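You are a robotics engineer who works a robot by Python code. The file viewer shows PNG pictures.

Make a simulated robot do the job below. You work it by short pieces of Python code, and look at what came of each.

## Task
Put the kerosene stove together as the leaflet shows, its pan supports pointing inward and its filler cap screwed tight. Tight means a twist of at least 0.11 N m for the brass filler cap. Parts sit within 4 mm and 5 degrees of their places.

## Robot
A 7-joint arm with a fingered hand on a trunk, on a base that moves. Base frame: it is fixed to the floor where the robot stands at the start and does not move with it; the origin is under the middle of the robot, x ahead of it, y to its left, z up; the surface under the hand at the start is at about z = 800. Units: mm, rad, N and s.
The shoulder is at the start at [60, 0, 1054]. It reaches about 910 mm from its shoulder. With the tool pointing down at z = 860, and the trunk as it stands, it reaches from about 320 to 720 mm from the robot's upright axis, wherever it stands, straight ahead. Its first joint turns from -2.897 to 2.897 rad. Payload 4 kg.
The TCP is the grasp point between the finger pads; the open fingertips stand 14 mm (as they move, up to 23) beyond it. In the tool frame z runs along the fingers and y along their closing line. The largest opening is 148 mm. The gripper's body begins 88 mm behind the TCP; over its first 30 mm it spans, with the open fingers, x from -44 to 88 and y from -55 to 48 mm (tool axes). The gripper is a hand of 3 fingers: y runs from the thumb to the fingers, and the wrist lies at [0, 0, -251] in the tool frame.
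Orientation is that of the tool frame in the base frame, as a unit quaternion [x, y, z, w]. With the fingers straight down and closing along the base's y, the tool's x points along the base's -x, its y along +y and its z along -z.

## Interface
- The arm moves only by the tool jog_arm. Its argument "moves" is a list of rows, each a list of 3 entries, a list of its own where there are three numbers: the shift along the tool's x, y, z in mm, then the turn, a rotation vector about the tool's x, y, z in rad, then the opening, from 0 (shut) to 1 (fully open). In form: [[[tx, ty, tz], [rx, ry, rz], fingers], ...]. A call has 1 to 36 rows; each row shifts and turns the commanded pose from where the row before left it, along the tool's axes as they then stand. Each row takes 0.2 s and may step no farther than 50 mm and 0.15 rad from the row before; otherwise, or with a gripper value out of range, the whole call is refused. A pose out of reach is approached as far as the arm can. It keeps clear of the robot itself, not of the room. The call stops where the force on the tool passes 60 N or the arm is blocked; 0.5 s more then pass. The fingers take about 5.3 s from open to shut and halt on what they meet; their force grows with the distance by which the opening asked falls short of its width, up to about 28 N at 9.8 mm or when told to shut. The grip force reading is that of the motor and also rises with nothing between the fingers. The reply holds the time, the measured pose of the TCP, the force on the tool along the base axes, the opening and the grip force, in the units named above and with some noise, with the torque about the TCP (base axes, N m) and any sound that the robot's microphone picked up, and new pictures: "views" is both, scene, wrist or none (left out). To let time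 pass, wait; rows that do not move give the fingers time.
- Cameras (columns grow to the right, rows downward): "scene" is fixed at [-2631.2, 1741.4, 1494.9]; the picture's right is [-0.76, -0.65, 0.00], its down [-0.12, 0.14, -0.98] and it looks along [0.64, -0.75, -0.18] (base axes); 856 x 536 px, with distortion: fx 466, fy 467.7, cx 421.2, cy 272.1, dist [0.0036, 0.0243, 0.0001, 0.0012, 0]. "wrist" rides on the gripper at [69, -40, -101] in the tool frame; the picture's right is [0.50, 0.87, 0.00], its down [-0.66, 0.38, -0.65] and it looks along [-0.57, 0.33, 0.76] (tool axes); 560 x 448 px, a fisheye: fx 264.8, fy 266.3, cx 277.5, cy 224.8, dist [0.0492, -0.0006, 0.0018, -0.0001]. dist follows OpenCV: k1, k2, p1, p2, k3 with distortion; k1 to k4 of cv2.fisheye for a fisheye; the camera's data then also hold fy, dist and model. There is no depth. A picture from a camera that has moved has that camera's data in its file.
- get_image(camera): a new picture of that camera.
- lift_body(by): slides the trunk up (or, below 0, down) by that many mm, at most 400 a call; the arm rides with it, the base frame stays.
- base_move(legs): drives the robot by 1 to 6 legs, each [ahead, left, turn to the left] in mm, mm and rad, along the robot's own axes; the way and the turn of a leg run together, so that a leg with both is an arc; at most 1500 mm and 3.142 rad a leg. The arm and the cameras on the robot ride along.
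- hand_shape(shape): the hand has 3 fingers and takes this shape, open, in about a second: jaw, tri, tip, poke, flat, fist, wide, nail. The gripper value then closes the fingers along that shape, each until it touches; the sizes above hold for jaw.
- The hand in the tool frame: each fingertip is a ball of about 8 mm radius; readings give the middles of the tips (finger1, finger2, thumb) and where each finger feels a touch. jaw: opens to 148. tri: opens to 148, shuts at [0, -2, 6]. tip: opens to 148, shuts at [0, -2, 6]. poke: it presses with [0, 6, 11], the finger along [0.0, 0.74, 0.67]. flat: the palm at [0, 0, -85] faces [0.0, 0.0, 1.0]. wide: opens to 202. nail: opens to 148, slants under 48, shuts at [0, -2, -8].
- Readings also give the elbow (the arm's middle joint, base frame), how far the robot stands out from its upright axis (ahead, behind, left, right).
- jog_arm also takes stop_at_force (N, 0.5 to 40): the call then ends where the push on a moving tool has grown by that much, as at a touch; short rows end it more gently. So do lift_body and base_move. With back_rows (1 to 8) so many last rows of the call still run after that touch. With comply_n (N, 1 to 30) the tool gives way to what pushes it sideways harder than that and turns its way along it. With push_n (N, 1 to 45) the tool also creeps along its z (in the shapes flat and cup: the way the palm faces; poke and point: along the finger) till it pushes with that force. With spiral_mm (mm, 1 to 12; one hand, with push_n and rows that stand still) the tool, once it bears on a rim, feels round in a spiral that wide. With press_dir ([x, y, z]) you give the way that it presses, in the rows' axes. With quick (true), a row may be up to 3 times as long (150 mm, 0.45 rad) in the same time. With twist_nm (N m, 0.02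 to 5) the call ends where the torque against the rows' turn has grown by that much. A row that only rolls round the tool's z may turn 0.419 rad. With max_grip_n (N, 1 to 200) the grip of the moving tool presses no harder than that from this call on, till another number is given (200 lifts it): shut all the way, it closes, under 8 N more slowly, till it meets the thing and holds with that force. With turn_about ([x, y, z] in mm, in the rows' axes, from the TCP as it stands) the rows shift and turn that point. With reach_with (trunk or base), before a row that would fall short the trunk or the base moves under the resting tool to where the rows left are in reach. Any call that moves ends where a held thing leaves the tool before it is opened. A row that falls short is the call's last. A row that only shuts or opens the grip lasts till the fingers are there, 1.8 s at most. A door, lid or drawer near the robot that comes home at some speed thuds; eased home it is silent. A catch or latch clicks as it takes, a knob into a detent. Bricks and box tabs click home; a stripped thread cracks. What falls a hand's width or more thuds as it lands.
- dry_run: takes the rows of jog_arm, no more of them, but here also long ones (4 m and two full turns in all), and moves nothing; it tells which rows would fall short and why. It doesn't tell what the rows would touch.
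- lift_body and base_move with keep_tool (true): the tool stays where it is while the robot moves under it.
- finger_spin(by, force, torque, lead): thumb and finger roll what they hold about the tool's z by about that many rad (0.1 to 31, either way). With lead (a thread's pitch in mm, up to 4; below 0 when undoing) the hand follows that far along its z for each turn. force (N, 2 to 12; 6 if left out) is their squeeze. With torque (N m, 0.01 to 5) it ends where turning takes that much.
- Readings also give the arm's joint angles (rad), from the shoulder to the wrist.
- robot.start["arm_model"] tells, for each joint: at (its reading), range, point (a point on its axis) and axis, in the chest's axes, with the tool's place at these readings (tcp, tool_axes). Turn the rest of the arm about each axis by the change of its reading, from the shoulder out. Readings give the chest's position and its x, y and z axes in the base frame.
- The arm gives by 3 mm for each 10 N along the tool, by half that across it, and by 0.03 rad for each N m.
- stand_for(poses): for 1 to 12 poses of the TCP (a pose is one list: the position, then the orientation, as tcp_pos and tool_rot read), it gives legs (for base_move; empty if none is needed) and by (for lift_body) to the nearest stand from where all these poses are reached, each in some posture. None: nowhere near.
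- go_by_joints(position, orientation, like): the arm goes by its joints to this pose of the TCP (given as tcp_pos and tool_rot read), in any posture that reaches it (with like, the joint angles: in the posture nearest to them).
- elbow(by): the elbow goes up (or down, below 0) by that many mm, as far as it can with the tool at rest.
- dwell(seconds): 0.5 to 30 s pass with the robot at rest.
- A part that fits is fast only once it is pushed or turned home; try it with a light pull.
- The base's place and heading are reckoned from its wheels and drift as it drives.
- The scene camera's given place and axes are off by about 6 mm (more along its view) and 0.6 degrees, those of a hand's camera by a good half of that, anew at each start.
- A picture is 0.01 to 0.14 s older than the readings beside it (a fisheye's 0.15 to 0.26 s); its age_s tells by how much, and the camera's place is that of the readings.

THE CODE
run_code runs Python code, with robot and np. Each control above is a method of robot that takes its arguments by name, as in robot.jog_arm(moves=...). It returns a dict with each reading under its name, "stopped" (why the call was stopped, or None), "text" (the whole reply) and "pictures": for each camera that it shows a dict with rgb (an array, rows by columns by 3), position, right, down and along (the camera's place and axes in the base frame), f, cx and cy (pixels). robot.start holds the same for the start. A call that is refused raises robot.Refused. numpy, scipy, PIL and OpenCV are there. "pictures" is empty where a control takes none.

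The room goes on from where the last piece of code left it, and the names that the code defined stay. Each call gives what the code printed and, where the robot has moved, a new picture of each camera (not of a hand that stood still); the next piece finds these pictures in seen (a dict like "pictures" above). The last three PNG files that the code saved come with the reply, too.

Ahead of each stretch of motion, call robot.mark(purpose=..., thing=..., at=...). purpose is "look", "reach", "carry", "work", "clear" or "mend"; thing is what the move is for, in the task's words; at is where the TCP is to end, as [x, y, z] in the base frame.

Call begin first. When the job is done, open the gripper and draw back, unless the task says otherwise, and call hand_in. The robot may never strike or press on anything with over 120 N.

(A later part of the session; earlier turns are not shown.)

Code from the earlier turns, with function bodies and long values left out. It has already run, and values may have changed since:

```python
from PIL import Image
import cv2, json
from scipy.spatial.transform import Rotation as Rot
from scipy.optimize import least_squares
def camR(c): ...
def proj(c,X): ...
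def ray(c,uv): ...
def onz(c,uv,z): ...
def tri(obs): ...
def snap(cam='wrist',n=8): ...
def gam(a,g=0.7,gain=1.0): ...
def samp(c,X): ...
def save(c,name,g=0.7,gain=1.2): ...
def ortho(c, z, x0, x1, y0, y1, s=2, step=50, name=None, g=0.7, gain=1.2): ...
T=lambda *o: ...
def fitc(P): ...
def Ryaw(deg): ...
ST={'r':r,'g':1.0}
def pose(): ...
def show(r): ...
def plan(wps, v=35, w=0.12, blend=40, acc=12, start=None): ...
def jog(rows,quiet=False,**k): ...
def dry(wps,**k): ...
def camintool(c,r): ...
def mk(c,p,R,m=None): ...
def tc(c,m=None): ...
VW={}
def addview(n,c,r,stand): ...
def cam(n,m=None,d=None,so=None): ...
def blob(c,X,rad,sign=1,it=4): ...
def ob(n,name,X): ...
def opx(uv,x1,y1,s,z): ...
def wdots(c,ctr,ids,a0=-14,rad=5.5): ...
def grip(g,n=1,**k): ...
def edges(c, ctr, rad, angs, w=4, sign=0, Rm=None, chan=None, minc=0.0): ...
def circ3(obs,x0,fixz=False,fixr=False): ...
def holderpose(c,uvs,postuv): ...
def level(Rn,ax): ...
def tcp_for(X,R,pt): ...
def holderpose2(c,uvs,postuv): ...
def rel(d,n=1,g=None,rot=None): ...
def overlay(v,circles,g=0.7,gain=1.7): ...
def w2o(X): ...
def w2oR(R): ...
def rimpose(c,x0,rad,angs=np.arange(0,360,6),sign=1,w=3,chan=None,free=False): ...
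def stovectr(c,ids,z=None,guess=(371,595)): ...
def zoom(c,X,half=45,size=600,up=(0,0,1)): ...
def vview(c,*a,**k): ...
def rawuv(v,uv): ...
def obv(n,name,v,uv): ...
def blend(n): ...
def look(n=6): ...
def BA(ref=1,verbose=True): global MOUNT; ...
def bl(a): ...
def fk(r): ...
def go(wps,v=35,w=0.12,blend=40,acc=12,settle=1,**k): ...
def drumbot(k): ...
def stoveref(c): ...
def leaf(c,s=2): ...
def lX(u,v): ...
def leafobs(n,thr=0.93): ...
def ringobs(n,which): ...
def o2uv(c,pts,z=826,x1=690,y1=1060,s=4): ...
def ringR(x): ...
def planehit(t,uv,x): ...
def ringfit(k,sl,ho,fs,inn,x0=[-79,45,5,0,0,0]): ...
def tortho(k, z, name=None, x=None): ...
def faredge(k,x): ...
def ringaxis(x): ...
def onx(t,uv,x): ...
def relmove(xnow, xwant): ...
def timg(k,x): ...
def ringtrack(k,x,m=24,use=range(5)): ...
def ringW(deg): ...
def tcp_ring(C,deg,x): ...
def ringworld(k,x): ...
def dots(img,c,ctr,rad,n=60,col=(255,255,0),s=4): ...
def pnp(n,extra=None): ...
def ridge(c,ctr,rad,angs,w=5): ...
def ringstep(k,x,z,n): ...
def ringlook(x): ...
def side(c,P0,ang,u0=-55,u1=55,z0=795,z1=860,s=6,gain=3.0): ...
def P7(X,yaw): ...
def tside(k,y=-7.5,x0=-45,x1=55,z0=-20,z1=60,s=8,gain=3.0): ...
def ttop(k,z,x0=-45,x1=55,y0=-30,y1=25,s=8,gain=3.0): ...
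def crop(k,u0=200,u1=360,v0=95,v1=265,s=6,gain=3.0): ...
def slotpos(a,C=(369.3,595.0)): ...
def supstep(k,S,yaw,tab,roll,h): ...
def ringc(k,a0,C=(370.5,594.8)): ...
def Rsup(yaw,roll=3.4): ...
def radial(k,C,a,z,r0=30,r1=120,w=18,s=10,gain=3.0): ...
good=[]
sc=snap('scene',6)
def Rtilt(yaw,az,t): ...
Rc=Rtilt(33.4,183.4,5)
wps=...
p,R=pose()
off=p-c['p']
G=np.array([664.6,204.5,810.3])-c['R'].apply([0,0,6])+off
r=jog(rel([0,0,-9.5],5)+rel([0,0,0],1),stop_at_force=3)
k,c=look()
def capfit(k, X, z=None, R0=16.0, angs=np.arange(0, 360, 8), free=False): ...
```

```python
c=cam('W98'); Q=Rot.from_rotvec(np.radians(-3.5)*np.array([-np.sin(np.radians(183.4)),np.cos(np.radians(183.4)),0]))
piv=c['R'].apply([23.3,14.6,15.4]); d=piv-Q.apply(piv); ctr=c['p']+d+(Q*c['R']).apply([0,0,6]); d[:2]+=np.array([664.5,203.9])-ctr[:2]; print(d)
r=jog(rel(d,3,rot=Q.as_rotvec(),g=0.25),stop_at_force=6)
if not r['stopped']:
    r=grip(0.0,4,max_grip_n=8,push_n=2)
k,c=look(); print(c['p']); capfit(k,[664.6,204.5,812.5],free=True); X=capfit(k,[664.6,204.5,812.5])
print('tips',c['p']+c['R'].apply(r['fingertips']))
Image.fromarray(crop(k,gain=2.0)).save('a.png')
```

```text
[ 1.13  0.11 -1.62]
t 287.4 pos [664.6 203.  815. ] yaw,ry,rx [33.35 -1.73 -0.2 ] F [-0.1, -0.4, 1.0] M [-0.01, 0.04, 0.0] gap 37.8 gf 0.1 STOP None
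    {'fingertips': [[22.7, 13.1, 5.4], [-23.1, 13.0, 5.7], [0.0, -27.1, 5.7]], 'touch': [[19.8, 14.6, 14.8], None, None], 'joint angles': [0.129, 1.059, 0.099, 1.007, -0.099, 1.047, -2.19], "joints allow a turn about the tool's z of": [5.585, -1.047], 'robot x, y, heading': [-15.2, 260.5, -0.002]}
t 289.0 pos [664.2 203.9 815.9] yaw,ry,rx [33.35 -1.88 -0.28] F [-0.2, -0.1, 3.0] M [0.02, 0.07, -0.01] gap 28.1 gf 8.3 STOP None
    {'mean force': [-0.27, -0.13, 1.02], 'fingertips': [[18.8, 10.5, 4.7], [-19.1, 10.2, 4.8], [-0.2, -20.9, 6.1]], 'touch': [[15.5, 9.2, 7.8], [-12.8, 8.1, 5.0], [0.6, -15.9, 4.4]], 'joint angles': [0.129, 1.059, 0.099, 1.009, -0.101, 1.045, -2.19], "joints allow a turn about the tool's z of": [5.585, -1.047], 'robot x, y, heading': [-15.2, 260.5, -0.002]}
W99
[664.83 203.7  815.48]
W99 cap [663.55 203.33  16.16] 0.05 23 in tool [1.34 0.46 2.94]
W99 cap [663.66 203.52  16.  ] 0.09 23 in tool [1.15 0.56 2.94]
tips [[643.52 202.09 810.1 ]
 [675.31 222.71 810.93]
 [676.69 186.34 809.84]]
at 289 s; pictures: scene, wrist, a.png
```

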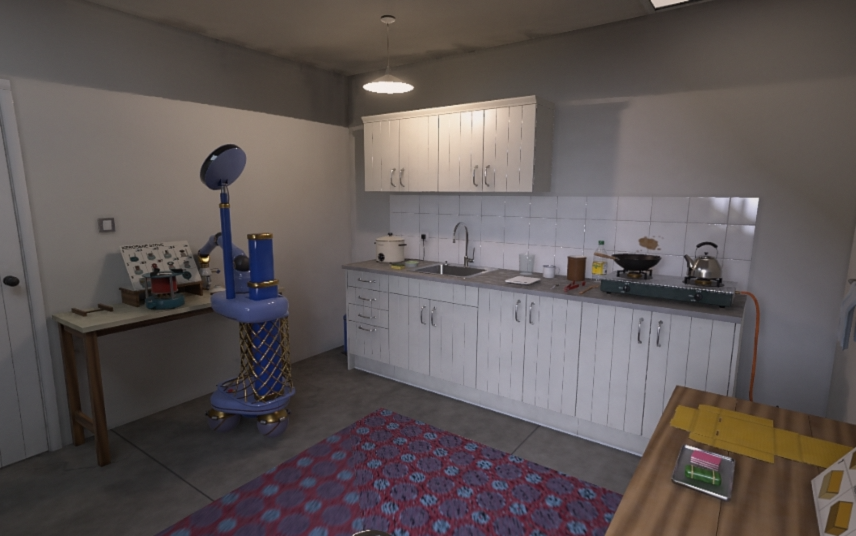

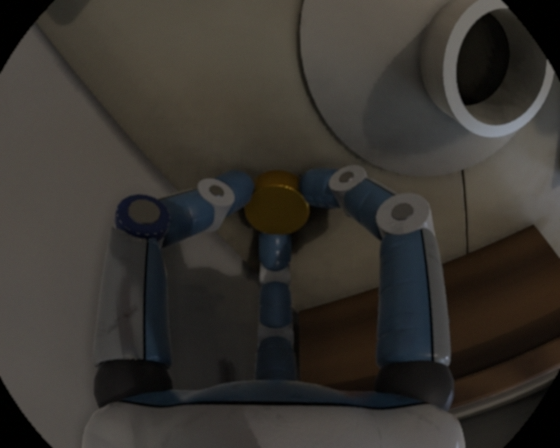

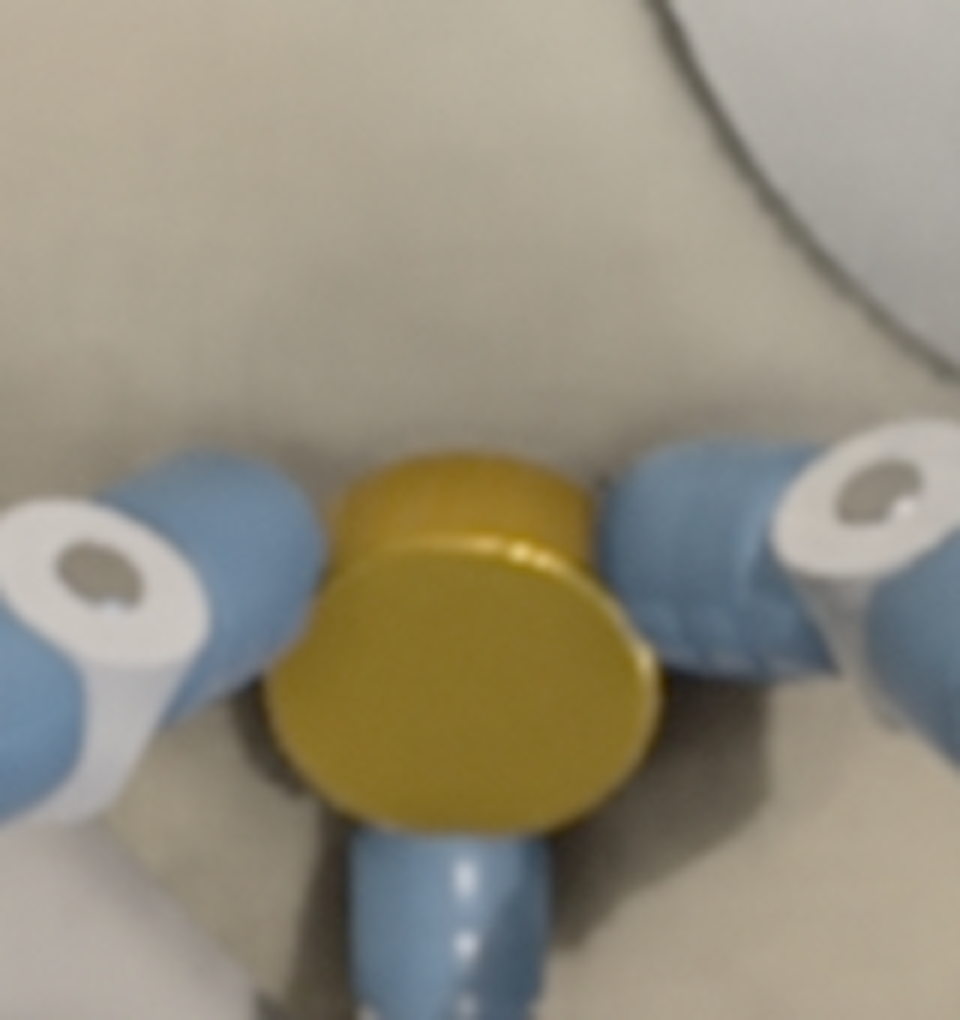

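```python
robot.mark(purpose='carry',thing='brass filler cap',at=[292,711,880])
p,R=pose()
r=go([(p+[-1,0,8],None,None),(p+[-12,0,30],None,None)],v=8,acc=3,blend=5,settle=3)
k,c=look(); X=capfit(k,c['p']+c['R'].apply([1.15,0.56,2.94]),free=True)
Image.fromarray(crop(k,gain=2.0)).save('a.png')
N=np.array([293.6,708.7,858.]); ims=[]; lst=[]
for n in VW:
    cc=cam(n); u=proj(cc,N); v=cc['position']-N
    if 10<u[0]<550 and 10<u[1]<380 and np.linalg.norm(v)<450: lst.append((n,round(np.linalg.norm(v)),round(np.degrees(np.arcsin(v[2]/np.linalg.norm(v)))),round(np.degrees(np.arctan2(v[1],v[0])))))
print(lst)
for n,dd,el,az in sorted(lst,key=lambda q:q[1]/max(0.05,np.cos(np.radians(q[2]))))[:8]:
    v=zoom(cam(n),N,45,380); a=gam(v['rgb'],0.7,2.2).copy(); cv2.putText(a,'%s el%d az%d'%(n,el,az),(5,20),0,0.6,(255,0,0),2); ims.append(a)
while len(ims)%4: ims.append(ims[0]*0)
Image.fromarray(np.vstack([np.hstack(ims[i:i+4]) for i in range(0,len(ims),4)])).save('b.png')
sc=snap('scene',10); Image.fromarray(cv2.resize(gam(sc['rgb'],0.7,1.9)[260:320,130:200],None,fx=14,fy=14,interpolation=cv2.INTER_CUBIC)).save('c.png')
```

```text
t 290.9 pos [654.  203.6 842.5] yaw,ry,rx [33.35 -1.23 -0.11] F [-0.2, 0.0, -1.0] M [-0.01, 0.0, 0.02] gap 28.6 gf 7.9 STOP None
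    {'mean force': [-0.11, 0.04, -0.28], 'fingertips': [[20.4, 11.3, 3.9], [-18.1, 11.5, 5.5], [-0.2, -20.9, 6.1]], 'touch': [[15.2, 7.7, 5.4], [-12.8, 9.4, 4.4], [1.4, -15.3, 5.3]], 'joint angles': [0.138, 0.981, 0.105, 1.073, -0.099, 1.072, -2.189], "joints allow a turn about the tool's z of": [5.76, -1.047], 'robot x, y, heading': [-15.2, 260.5, -0.002]}
W100
W100 cap [653.05 203.4   15.75] 0.1 23 in tool [1.09 0.67 2.94]
[('W1', 401, 72, -123), ('W7', 362, 82, -30), ('W8', 266, 48, -81), ('W10', 356, 58, -88), ('W31', 326, 69, -94), ('W32', 258, 64, -93), ('W33', 242, 62, -93), ('W34', 318, 69, -93), ('W35', 402, 48, 100), ('W41', 351, 71, -94), ('W42', 262, 64, -94), ('W43', 247, 62, -94), ('W44', 325, 69, -94), ('W72', 274, 80, 110), ('W73', 261, 79, 104), ('W74', 255, 79, 103), ('W75', 250, 79, 104), ('W76', 249, 78, 104), ('W77', 317, 85, 134), ('W90', 341, 61, -59), ('W91', 326, 59, -59), ('W92', 318, 58, -59), ('W95', 315, 65, -44), ('W96', 300, 64, -44)]
at 291 s; pictures: scene, wrist, a.png, b.png, c.png
```

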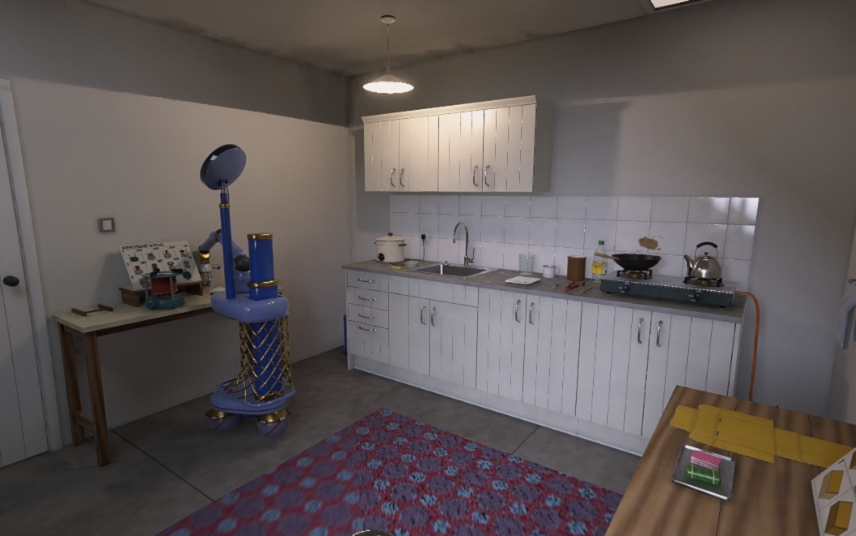

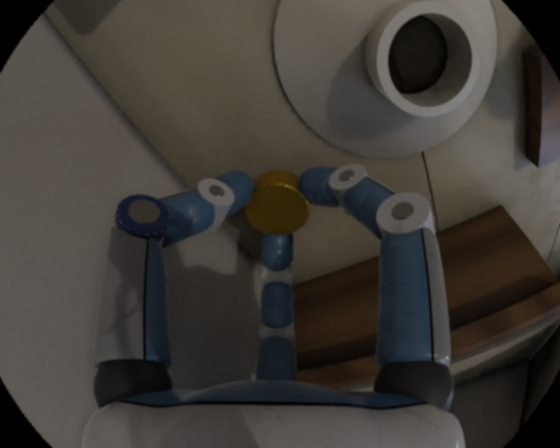

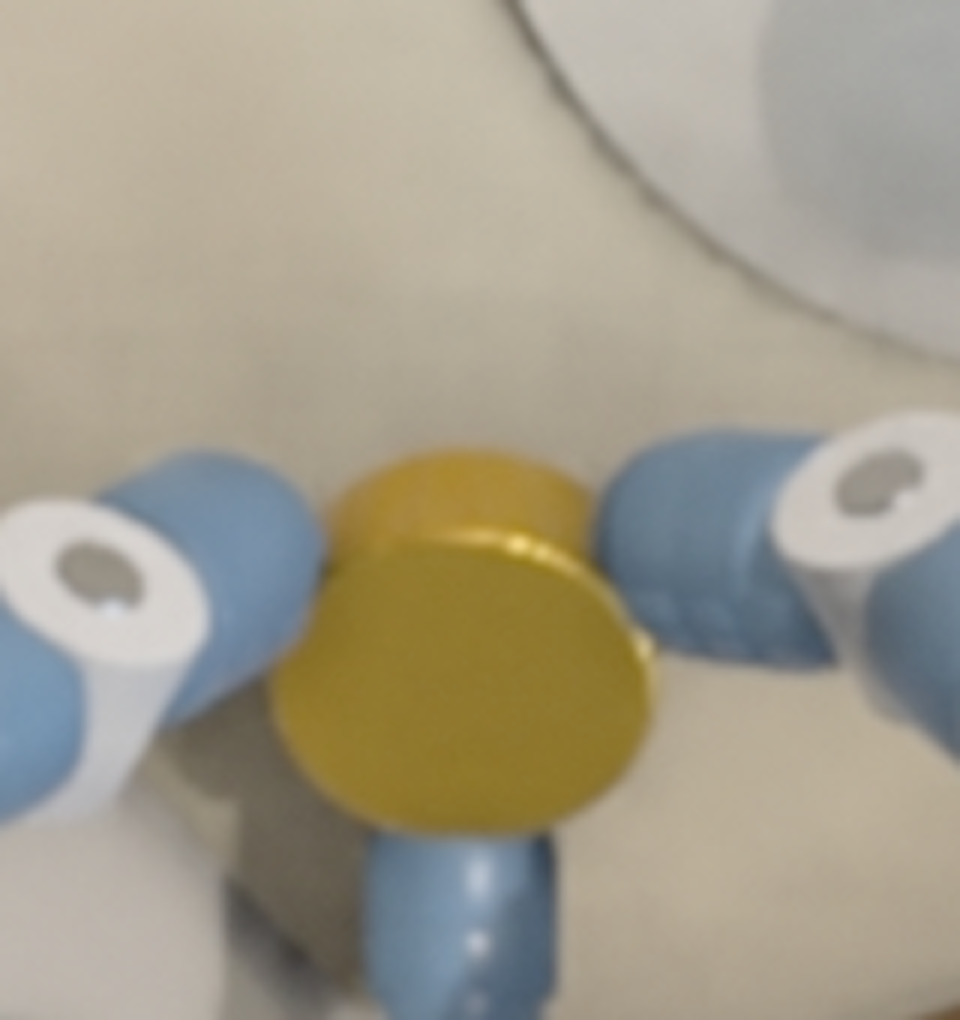

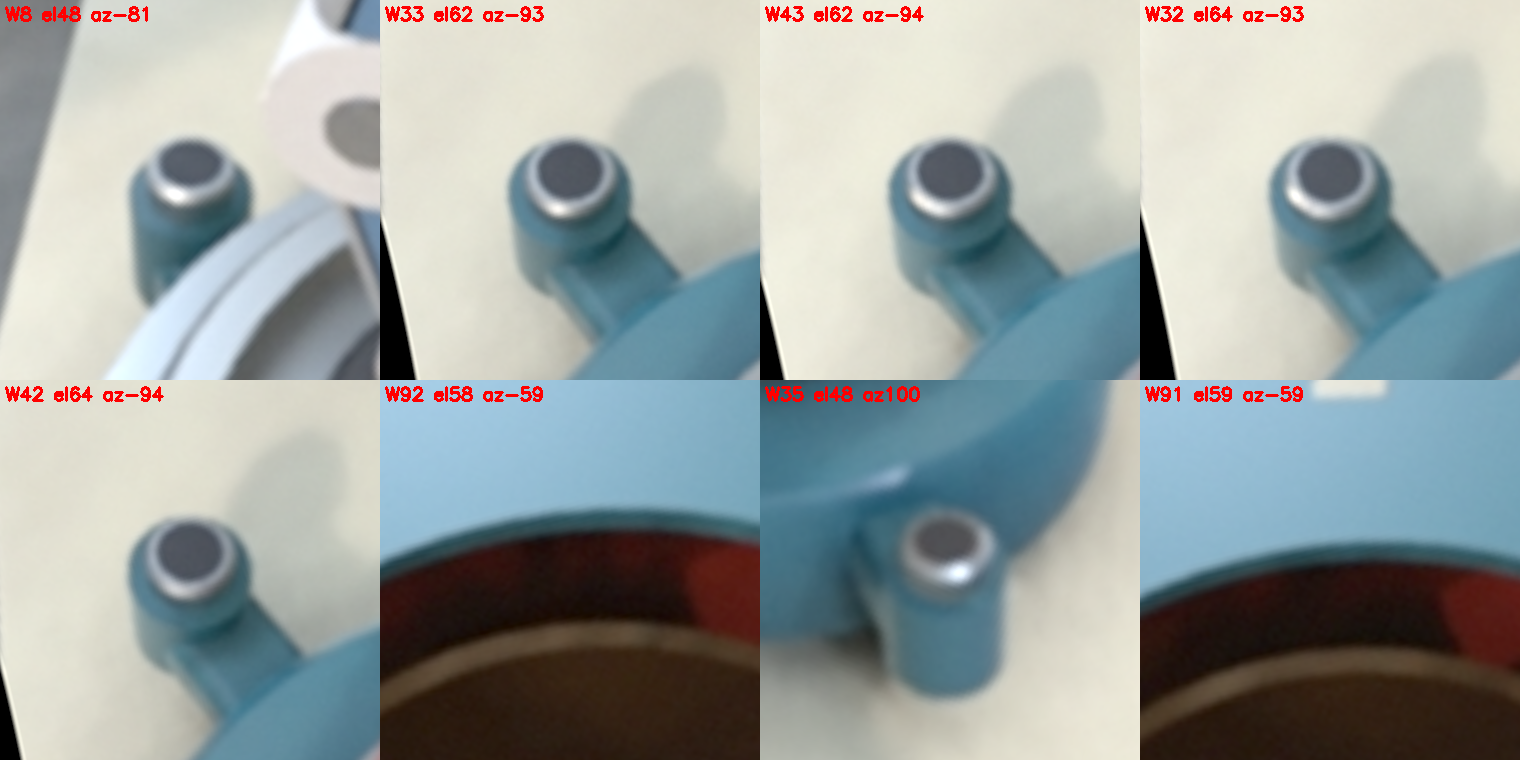

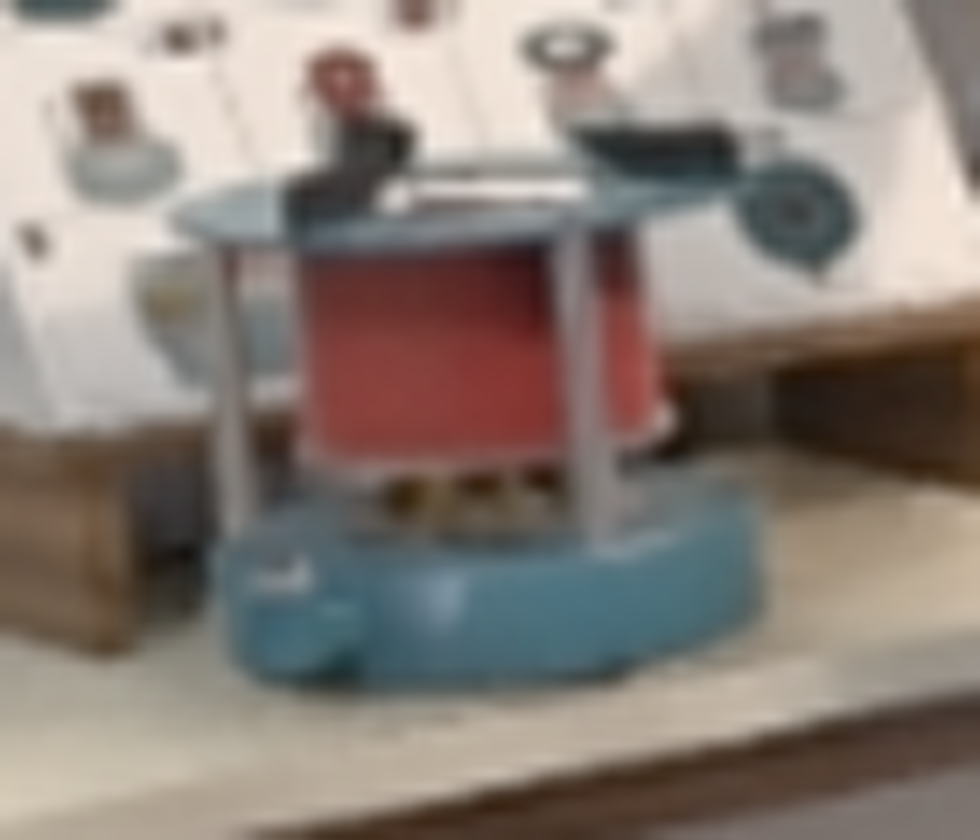

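```python
r=robot.dwell(seconds=1.5); ST['r']=r; show(r)
k,c=look()
def cappose(k,x0=(1.1,0.6,3,0,0),H=12.3,show_=None,fixtilt=False,w=3):
    # silhouette fit in the tool frame: far half of the top rim, near half of the bottom rim
    t=tc(VW[k]['c']); x=np.array(x0,float)
    RR=lambda x: Rot.from_rotvec([x[3],x[4],0])
    def hit(E,ctr,Rm):
        n=Rm.apply([0,0,1]); D=np.array([ray(t,e) for e in E]); return np.linalg.norm(t['position']+D*(((ctr-t['position'])@n)/(D@n))[:,None]-ctr,axis=1)
    t2=dict(t); I=t['rgb'].astype(np.float32); Y=((I[...,0]*0.6+I[...,1]*0.4-I[...,2])); t2['rgb']=np.repeat(np.clip(Y,8,60)[...,None],3,2)*3
    for it in range(3):
        Rm=RR(x); Et=edges(t2,x[:3],16,150+np.arange(-88,89,6),w=w,sign=-1,Rm=Rm); Eb=edges(t2,x[:3]+Rm.apply([0,0,H]),16,-30+np.arange(-50,51,5),w=w,sign=-1,Rm=Rm)
        s=least_squares(lambda x:np.r_[hit(Et,x[:3],RR(x))-CAPR,hit(Eb,x[:3]+RR(x).apply([0,0,H]),RR(x))-CAPR,(100 if fixtilt else 0.5)*(x[3:]-np.array(x0[3:]))],x,loss='soft_l1',f_scale=0.15); x=s.x
    c=cam(k); ax=RR(x).apply([0,0,1])
    print(k,'top',x[:3],'axis deg',np.degrees(ax[:2]),'res',np.median(np.abs(s.fun)).round(2),'| world top',c['p']+c['R'].apply(x[:3]),'up deg',np.degrees(-c['R'].apply(ax)[:2])); return x
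CAPR=16.0
for n,x0 in (('W98',(-0.85,-0.45,5.45,-0.04,0.075)),('W99',(1.1,0.6,3,0,0)),('W100',(1.1,0.6,3,0,0)),(k,(1.1,0.6,3,0,0))): xc=cappose(n,x0)
NK=np.array([293.8,708.3,867.3]); OUT=np.array([np.cos(np.radians(123.5)),np.sin(np.radians(123.5)),0])
Rn=Rtilt(-26.5,123.5,11)
wps=[((560,207,985),Rtilt(30,183,2),None),((430,370,1075),Ryaw(10),None),((315,650,1075),Rtilt(-20,123.5,5),None),(NK+62*OUT+[0,0,175],Rn,None),(NK+45*OUT+[0,0,85],Rn,None),(NK+12*OUT+[0,0,38],Rn,None)]
dry(wps)
dry(wps+[(NK+[0,0,4],Rtilt(-26.5,123.5,14),None),(NK+[0,0,4],Rtilt(-26.5+50,123.5+50,14),None),(NK+[0,0,4],Rtilt(-26.5-50,123.5-50,14),None)])
```

```text
t 292.4 pos [654.  203.6 842.4] yaw,ry,rx [33.35 -1.23 -0.11] F [-0.1, 0.0, -0.5] M [0.01, 0.02, 0.0] gap 28.6 gf 8.0 STOP None
    {'mean force': [0.01, -0.16, -0.36], 'fingertips': [[18.8, 11.8, 5.0], [-18.7, 10.4, 5.1], [0.0, -20.0, 5.6]], 'touch': [[14.5, 8.6, 5.1], [-13.1, 7.6, 5.1], [0.6, -15.0, 5.1]], 'joint angles': [0.138, 0.981, 0.105, 1.073, -0.099, 1.072, -2.189], 'robot x, y, heading': [-15.2, 260.5, -0.002]}
W101
W98 top [-0.88 -0.38  5.58] axis deg [4.55 1.94] res 0.06 | world top [664.64 203.98 812.37] up deg [-0.12  0.72]
W99 top [1.04 0.68 2.65] axis deg [ 4.04 -0.6 ] res 0.09 | world top [663.67 203.68 812.79] up deg [1.2  2.99]
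W100 top [1.04 1.02 3.87] axis deg [-0.5  -0.53] res 0.1 | world top [652.92 203.72 839.32] up deg [-1.94  0.32]
W101 top [0.63 1.1  3.96] axis deg [ 0.64 -0.56] res 0.11 | world top [653.21 204.   839.13] up deg [-0.99  0.97]
every row is in reach
fingertips at the last pose, as now bent (base frame): [[275.0, 736.0, 895.0], [308.0, 718.0, 902.0], [278.0, 700.0, 900.0]]
every row is in reach
fingertips at the last pose, as now bent (base frame): [[300.0, 728.0, 860.0], [307.0, 691.0, 869.0], [273.0, 703.0, 867.0]]
at 292 s; pictures: scene, wrist
```

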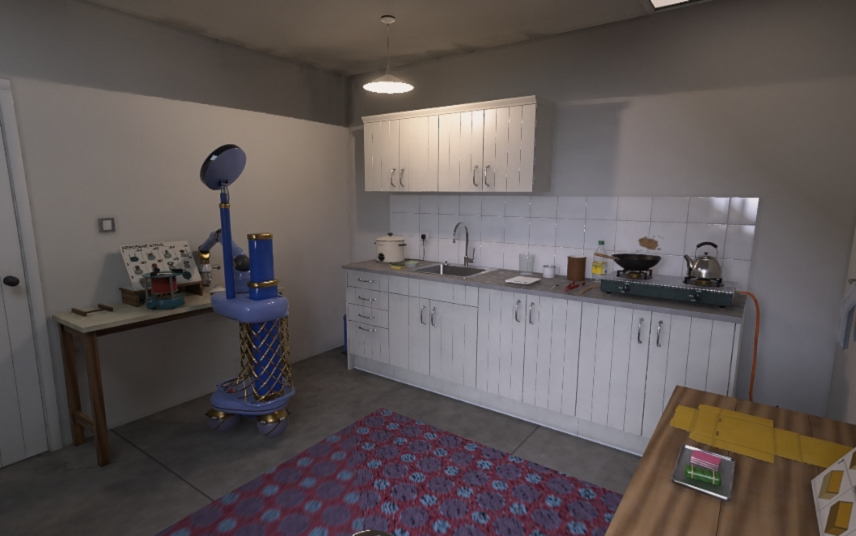

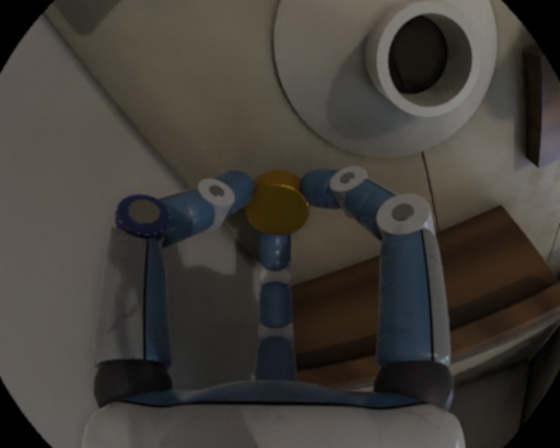

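```python
wps=[((560,207,985),Rtilt(31,183,2),None),((452,370,1068),Ryaw(20),None),((450,600,1068),Ryaw(5),None),((390,742,1062),Rtilt(-12,123.5,5),None),((292,778,1005),Rn,None),(NK+45*OUT+[0,0,85],Rn,None),(NK+10*OUT+[0,0,38],Rn,None)]
dry(wps); print(len(plan(wps,35,0.12,30,8)))
r=go(wps,v=37,blend=30,acc=8,settle=3)
k,c=look(); xc=cappose(k,xc)
def neckfit(k,N=(293.8,708.3,867.3)):
    c=cam(k); N=np.array(N,float)
    for w in (4,2.5):
        E=edges(c,N,7.7,np.arange(0,360,15),w=w,sign=1); P=np.array([onz(c,e,N[2])[:2] for e in E]); s=least_squares(lambda x:np.linalg.norm(P-x[:2],axis=1)-x[2],[*N[:2],7.7],loss='soft_l1',f_scale=0.2); N[:2]=s.x[:2]
    print(k,'neck',s.x,np.median(np.abs(s.fun)).round(2),len(P)); return N
N=neckfit(k); print(c['p'])
ortho(c,867.3,245,345,660,760,s=8,step=10,name='a.png',gain=2.0); Image.fromarray(crop(k,gain=2.0)).save('b.png')
```

```text
every row is in reach
fingertips at the last pose, as now bent (base frame): [[276.0, 735.0, 895.0], [309.0, 717.0, 902.0], [279.0, 698.0, 900.0]]
33
t 299.3 pos [286.6 716.4 903.2] yaw,ry,rx [-26.97  -6.09  -9.14] F [0.4, 0.7, 0.6] M [0.03, 0.01, -0.02] gap 28.7 gf 7.9 STOP None
    {'mean force': [0.19, 0.35, -0.45], 'fingertips': [[19.1, 11.6, 4.5], [-18.7, 10.4, 5.1], [0.5, -21.2, 5.9]], 'touch': [[13.5, 8.5, 5.3], [-14.1, 8.0, 5.3], [0.5, -14.9, 5.2]], 'joint angles': [-1.063, 0.714, 0.162, 1.401, -0.288, 1.159, 0.215], "joints allow a turn about the tool's z of": [3.665, -3.665], 'robot x, y, heading': [-15.2, 260.5, -0.002]}
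W102
W102 top [-0.26  1.2   5.01] axis deg [1.   2.02] res 0.13 | world top [288.44 716.78 899.51] up deg [-6.04  6.79]
W102 neck [292.15 709.54   7.31] 0.52 19
[287.14 716.62 904.5 ]
at 299 s; pictures: scene, wrist, a.png, b.png
```

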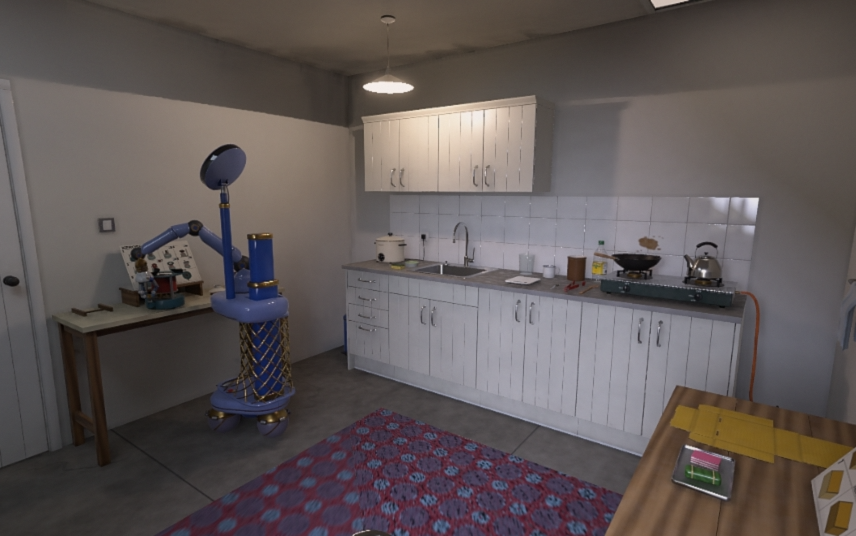

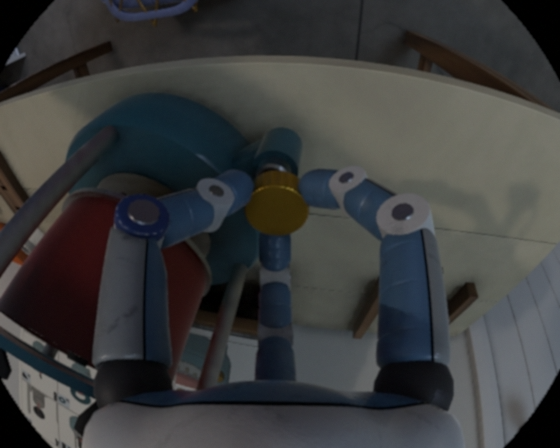

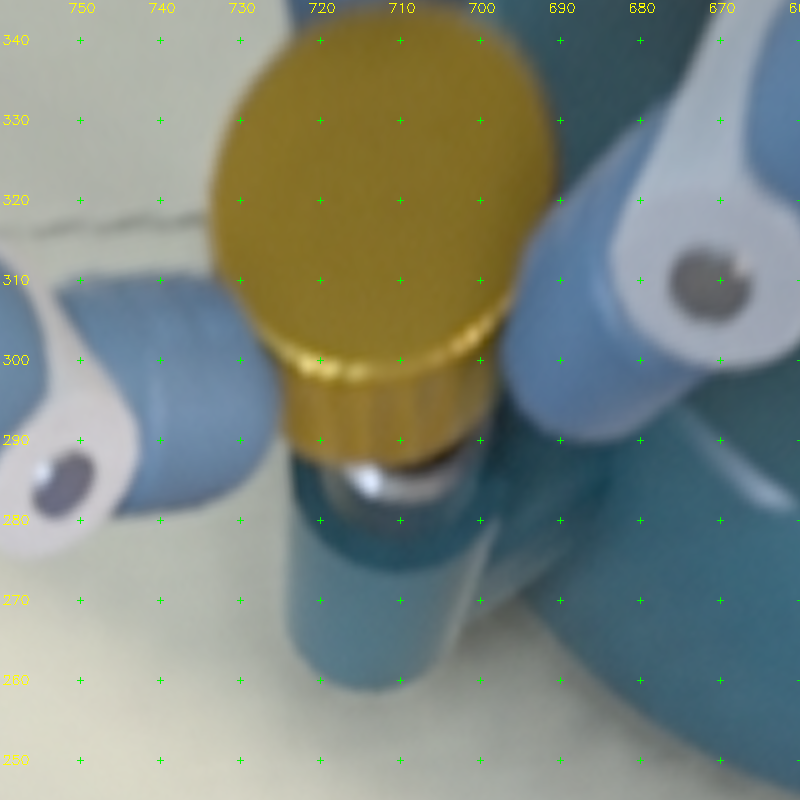

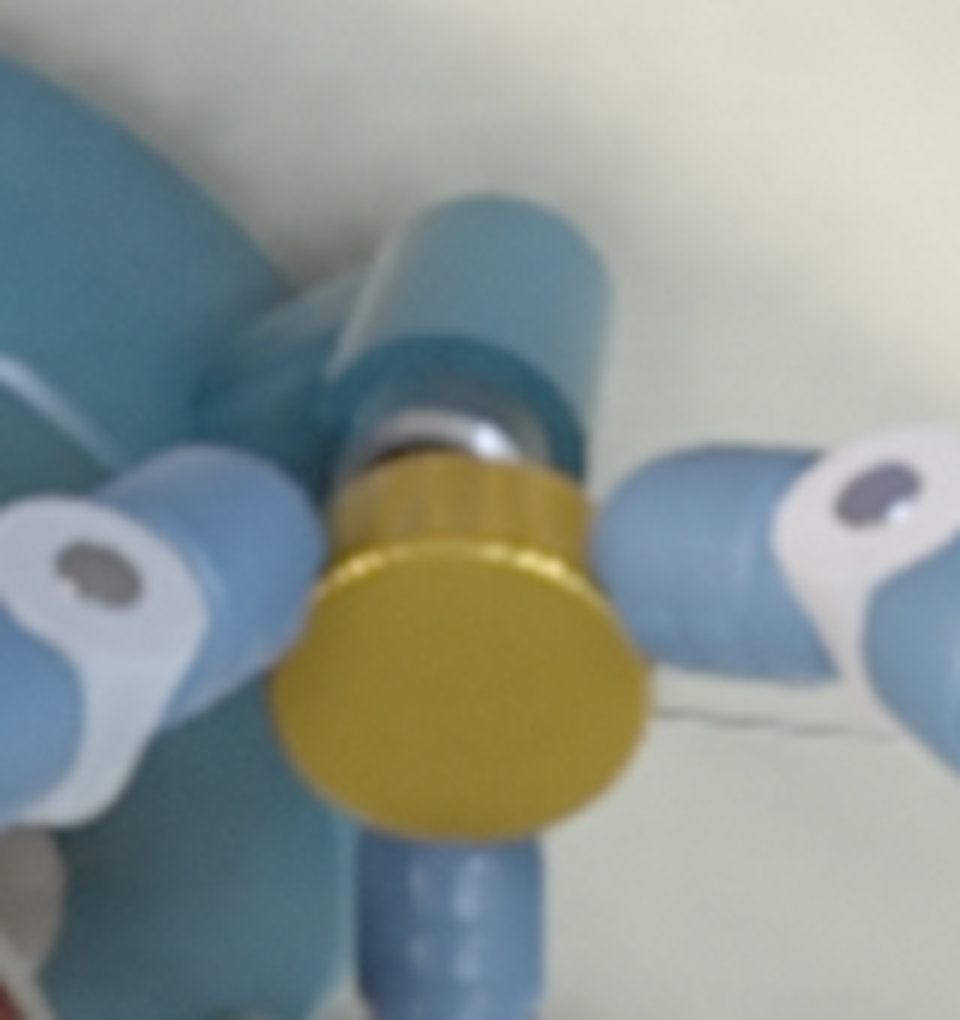

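```python
def bossfit(k,N=(293.6,709.0),R=14.5,zs=(858.0,823.0),quiet=False):
    c=cam(k); N=np.array(N[:2],float); v=c['position'][:2]-N; a0=np.degrees(np.arctan2(v[1],v[0])); out=[]
    for z,A in zip(zs,(np.arange(-60,61,6),np.arange(-60,61,6))):
        M=N.copy()
        for w in (3.0,2.0):
            E=edges(c,[*M,z],R,a0+A,w=w,sign=0); P=np.array([onz(c,e,z)[:2] for e in E]); s=least_squares(lambda x:np.linalg.norm(P-x,axis=1)-R,M,loss='soft_l1',f_scale=0.15); M=s.x
        out.append(M)
        if not quiet: print(k,'boss z',z,M,np.median(np.abs(s.fun)).round(2),len(P))
    return np.array(out)
B0=bossfit('W102'); 
for n in ('W33','W43'): neckfit(n); bossfit(n,zs=(858.0,))
c=cam('W102'); N=np.array([293.5,709.3])
capmid=np.array([0.3,1.2,13.0])
d=np.array([*N,876.5])-(c['p']+c['R'].apply(capmid)); print(d)
r=jog(rel(d*[.45,.45,.7],2)+rel(d*[.55,.55,.3],2)+rel([0,0,0],3),stop_at_force=4)
k,c=look(); xc=cappose(k,xc); B1=bossfit(k); print(c['p']+c['R'].apply(capmid),B1-B0)
ortho(c,858,245,345,660,760,s=8,step=10,name='a.png',gain=2.0); Image.fromarray(crop(k,gain=2.0)).save('b.png')
```

```text
W102 boss z 858.0 [293.56 708.95] 0.07 21
W102 boss z 823.0 [294.93 708.57] 0.04 21
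W33 neck [293.53 708.95   7.69] 0.12 24
W33 boss z 858.0 [293.5  707.77] 0.11 21
W43 neck [293.54 708.9    7.72] 0.18 24
W43 boss z 858.0 [293.52 707.8 ] 0.08 21
[  4.71  -6.46 -15.07]
t 301.2 pos [291.8 711.7 889. ] yaw,ry,rx [-26.97  -6.09  -9.14] F [-0.8, 0.3, -0.3] M [0.01, 0.0, 0.04] gap 28.7 gf 5.5 STOP None
    {'mean force': [-0.09, 0.02, -0.11], 'fingertips': [[20.5, 10.3, 5.4], [-17.6, 11.3, 4.9], [0.5, -21.2, 5.9]], 'touch': [[15.9, 8.5, 4.5], [-13.3, 9.2, 5.7], [0.1, -14.4, 6.0]], 'joint angles': [-1.077, 0.721, 0.122, 1.435, -0.269, 1.11, 0.197], "joints allow a turn about the tool's z of": [3.665, -3.665], 'robot x, y, heading': [-15.2, 260.5, -0.002]}
W103
W103 top [0.33 1.18 4.91] axis deg [-0.7   1.31] res 0.09 | world top [293.06 711.3  884.57] up deg [-7.24  8.16]
W103 boss z 858.0 [295.   708.58] 0.08 21
W103 boss z 823.0 [296.33 708.7 ] 0.08 21
[293.94 710.03 876.63] [[ 1.44 -0.37]
 [ 1.4   0.13]]
at 301 s; pictures: scene, wrist, a.png, b.png
```

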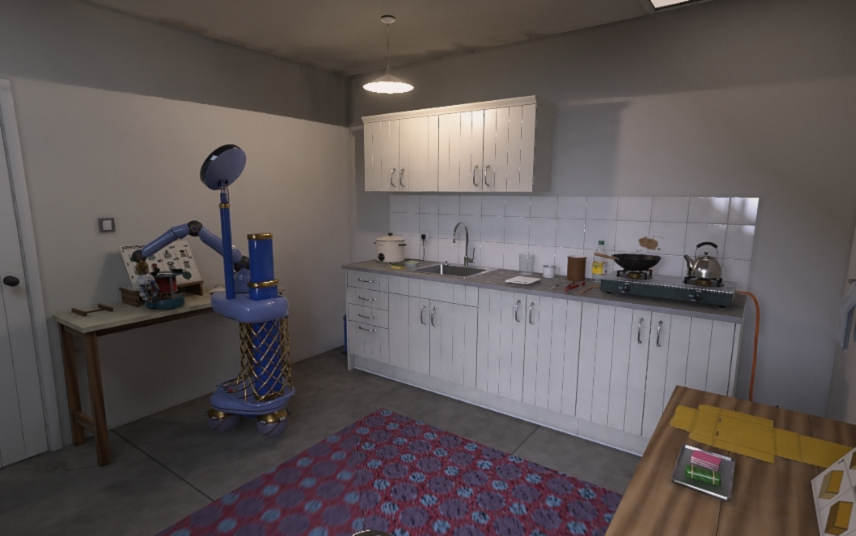

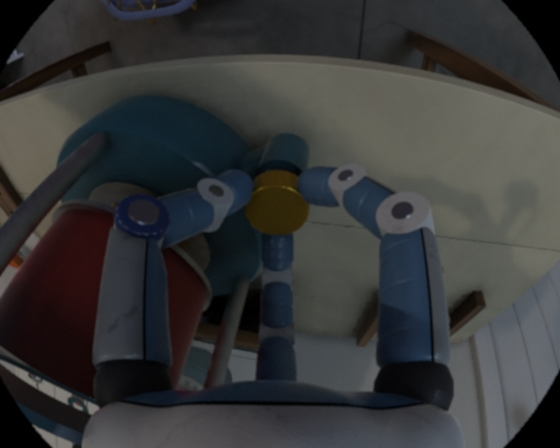

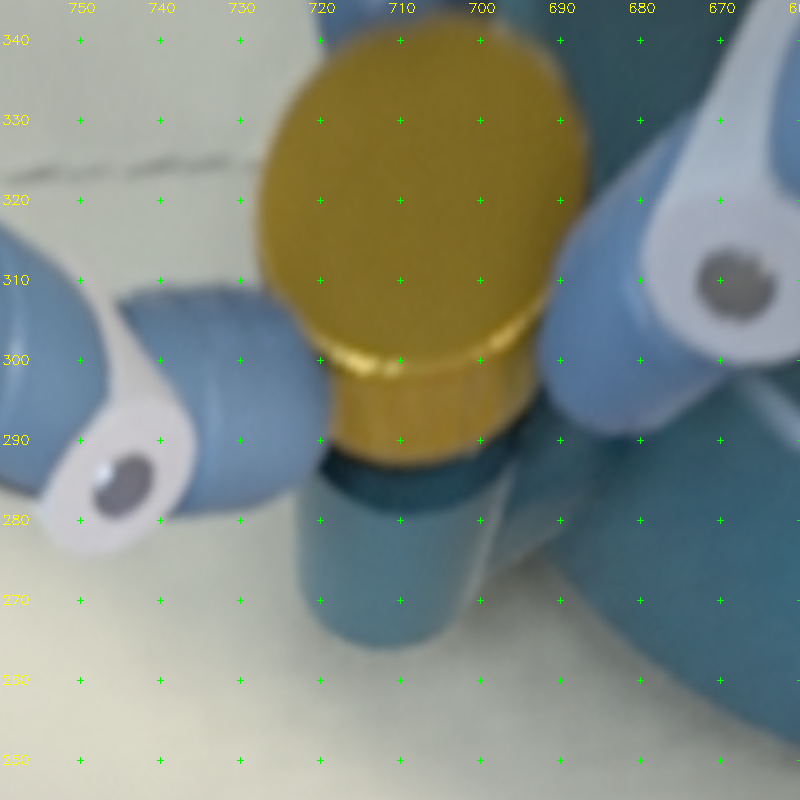

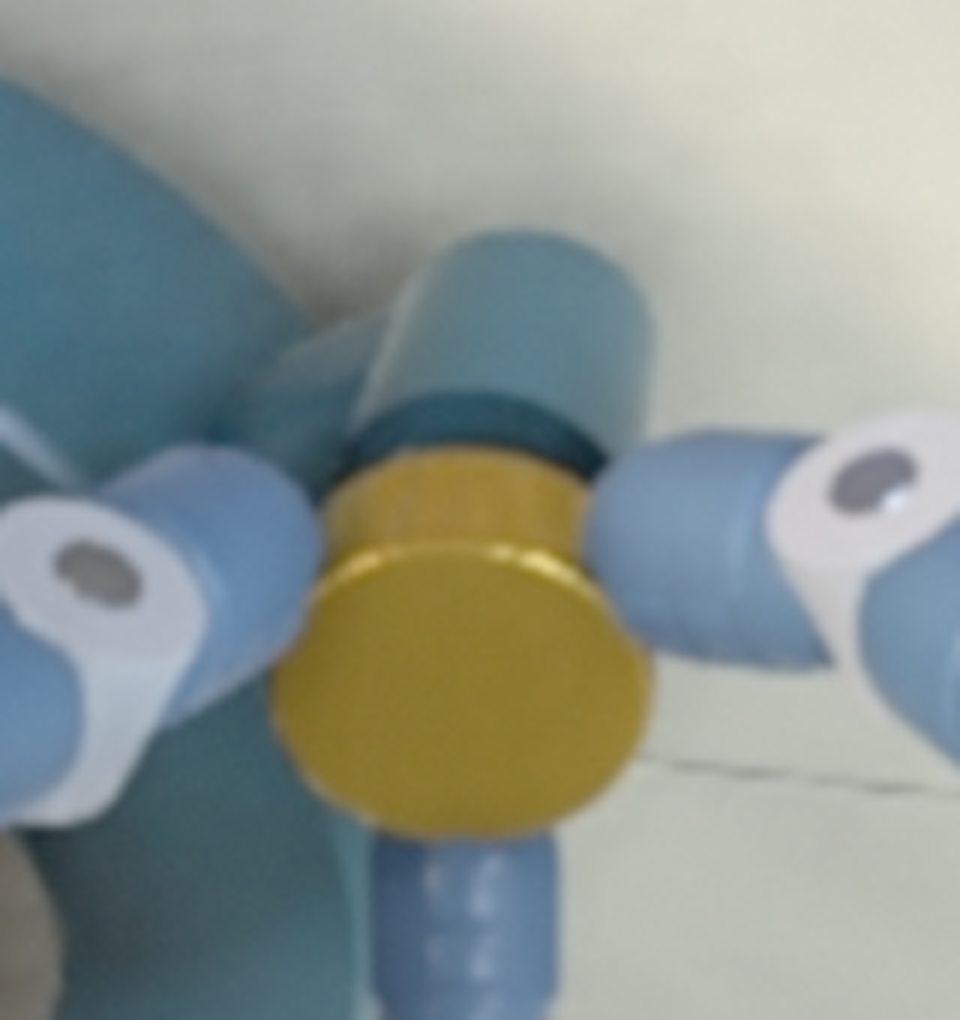

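```python
r=jog(rel([1.6,-1.3,-2],2)+rel([0,0,-12],7)+rel([0,0,0],1),stop_at_force=3.5)
k,c=look(); xc=cappose(k,xc); B1=bossfit(k); print(c['p'],c['p']+c['R'].apply(capmid))
ortho(c,858,245,345,660,760,s=8,step=10,name='a.png',gain=2.0); Image.fromarray(crop(k,gain=2.0)).save('b.png')
```

```text
t 303.6 pos [293.  708.6 879.8] yaw,ry,rx [-26.95  -6.    -9.  ] F [0.6, -0.7, -0.6] M [0.04, 0.08, -0.03] gap 28.0 gf 8.2 STOP stopped in row 9: the force on the tool changed by as much as was asked; the commanded pose now lies on the row's line, as far along as the tool got
    {'fingertips': [[17.5, 11.2, 4.8], [-19.0, 10.0, 5.7], [0.5, -21.2, 5.9]], 'touch': [[13.8, 7.9, 6.0], [-13.5, 9.1, 5.1], [0.5, -16.5, 5.5]], 'joint angles': [-1.072, 0.735, 0.12, 1.443, -0.271, 1.087, 0.197], "joints allow a turn about the tool's z of": [3.665, -3.665], 'robot x, y, heading': [-15.2, 260.5, -0.002], 'stopped in row 9': "the force on the tool changed by as much as was asked; the commanded pose now lies on the row's line, as far along as the tool got"}
W104
W104 top [-0.9   0.3   5.08] axis deg [8.27 3.99] res 0.1 | world top [295.49 707.93 874.93] up deg [-0.34  1.74]
W104 boss z 858.0 [296.62 707.69] 0.12 21
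W104 boss z 823.0 [296.32 707.66] 0.06 21
[294.03 708.85 879.8 ] [295.66 708.   866.87]
at 304 s; pictures: scene, wrist, a.png, b.png
```

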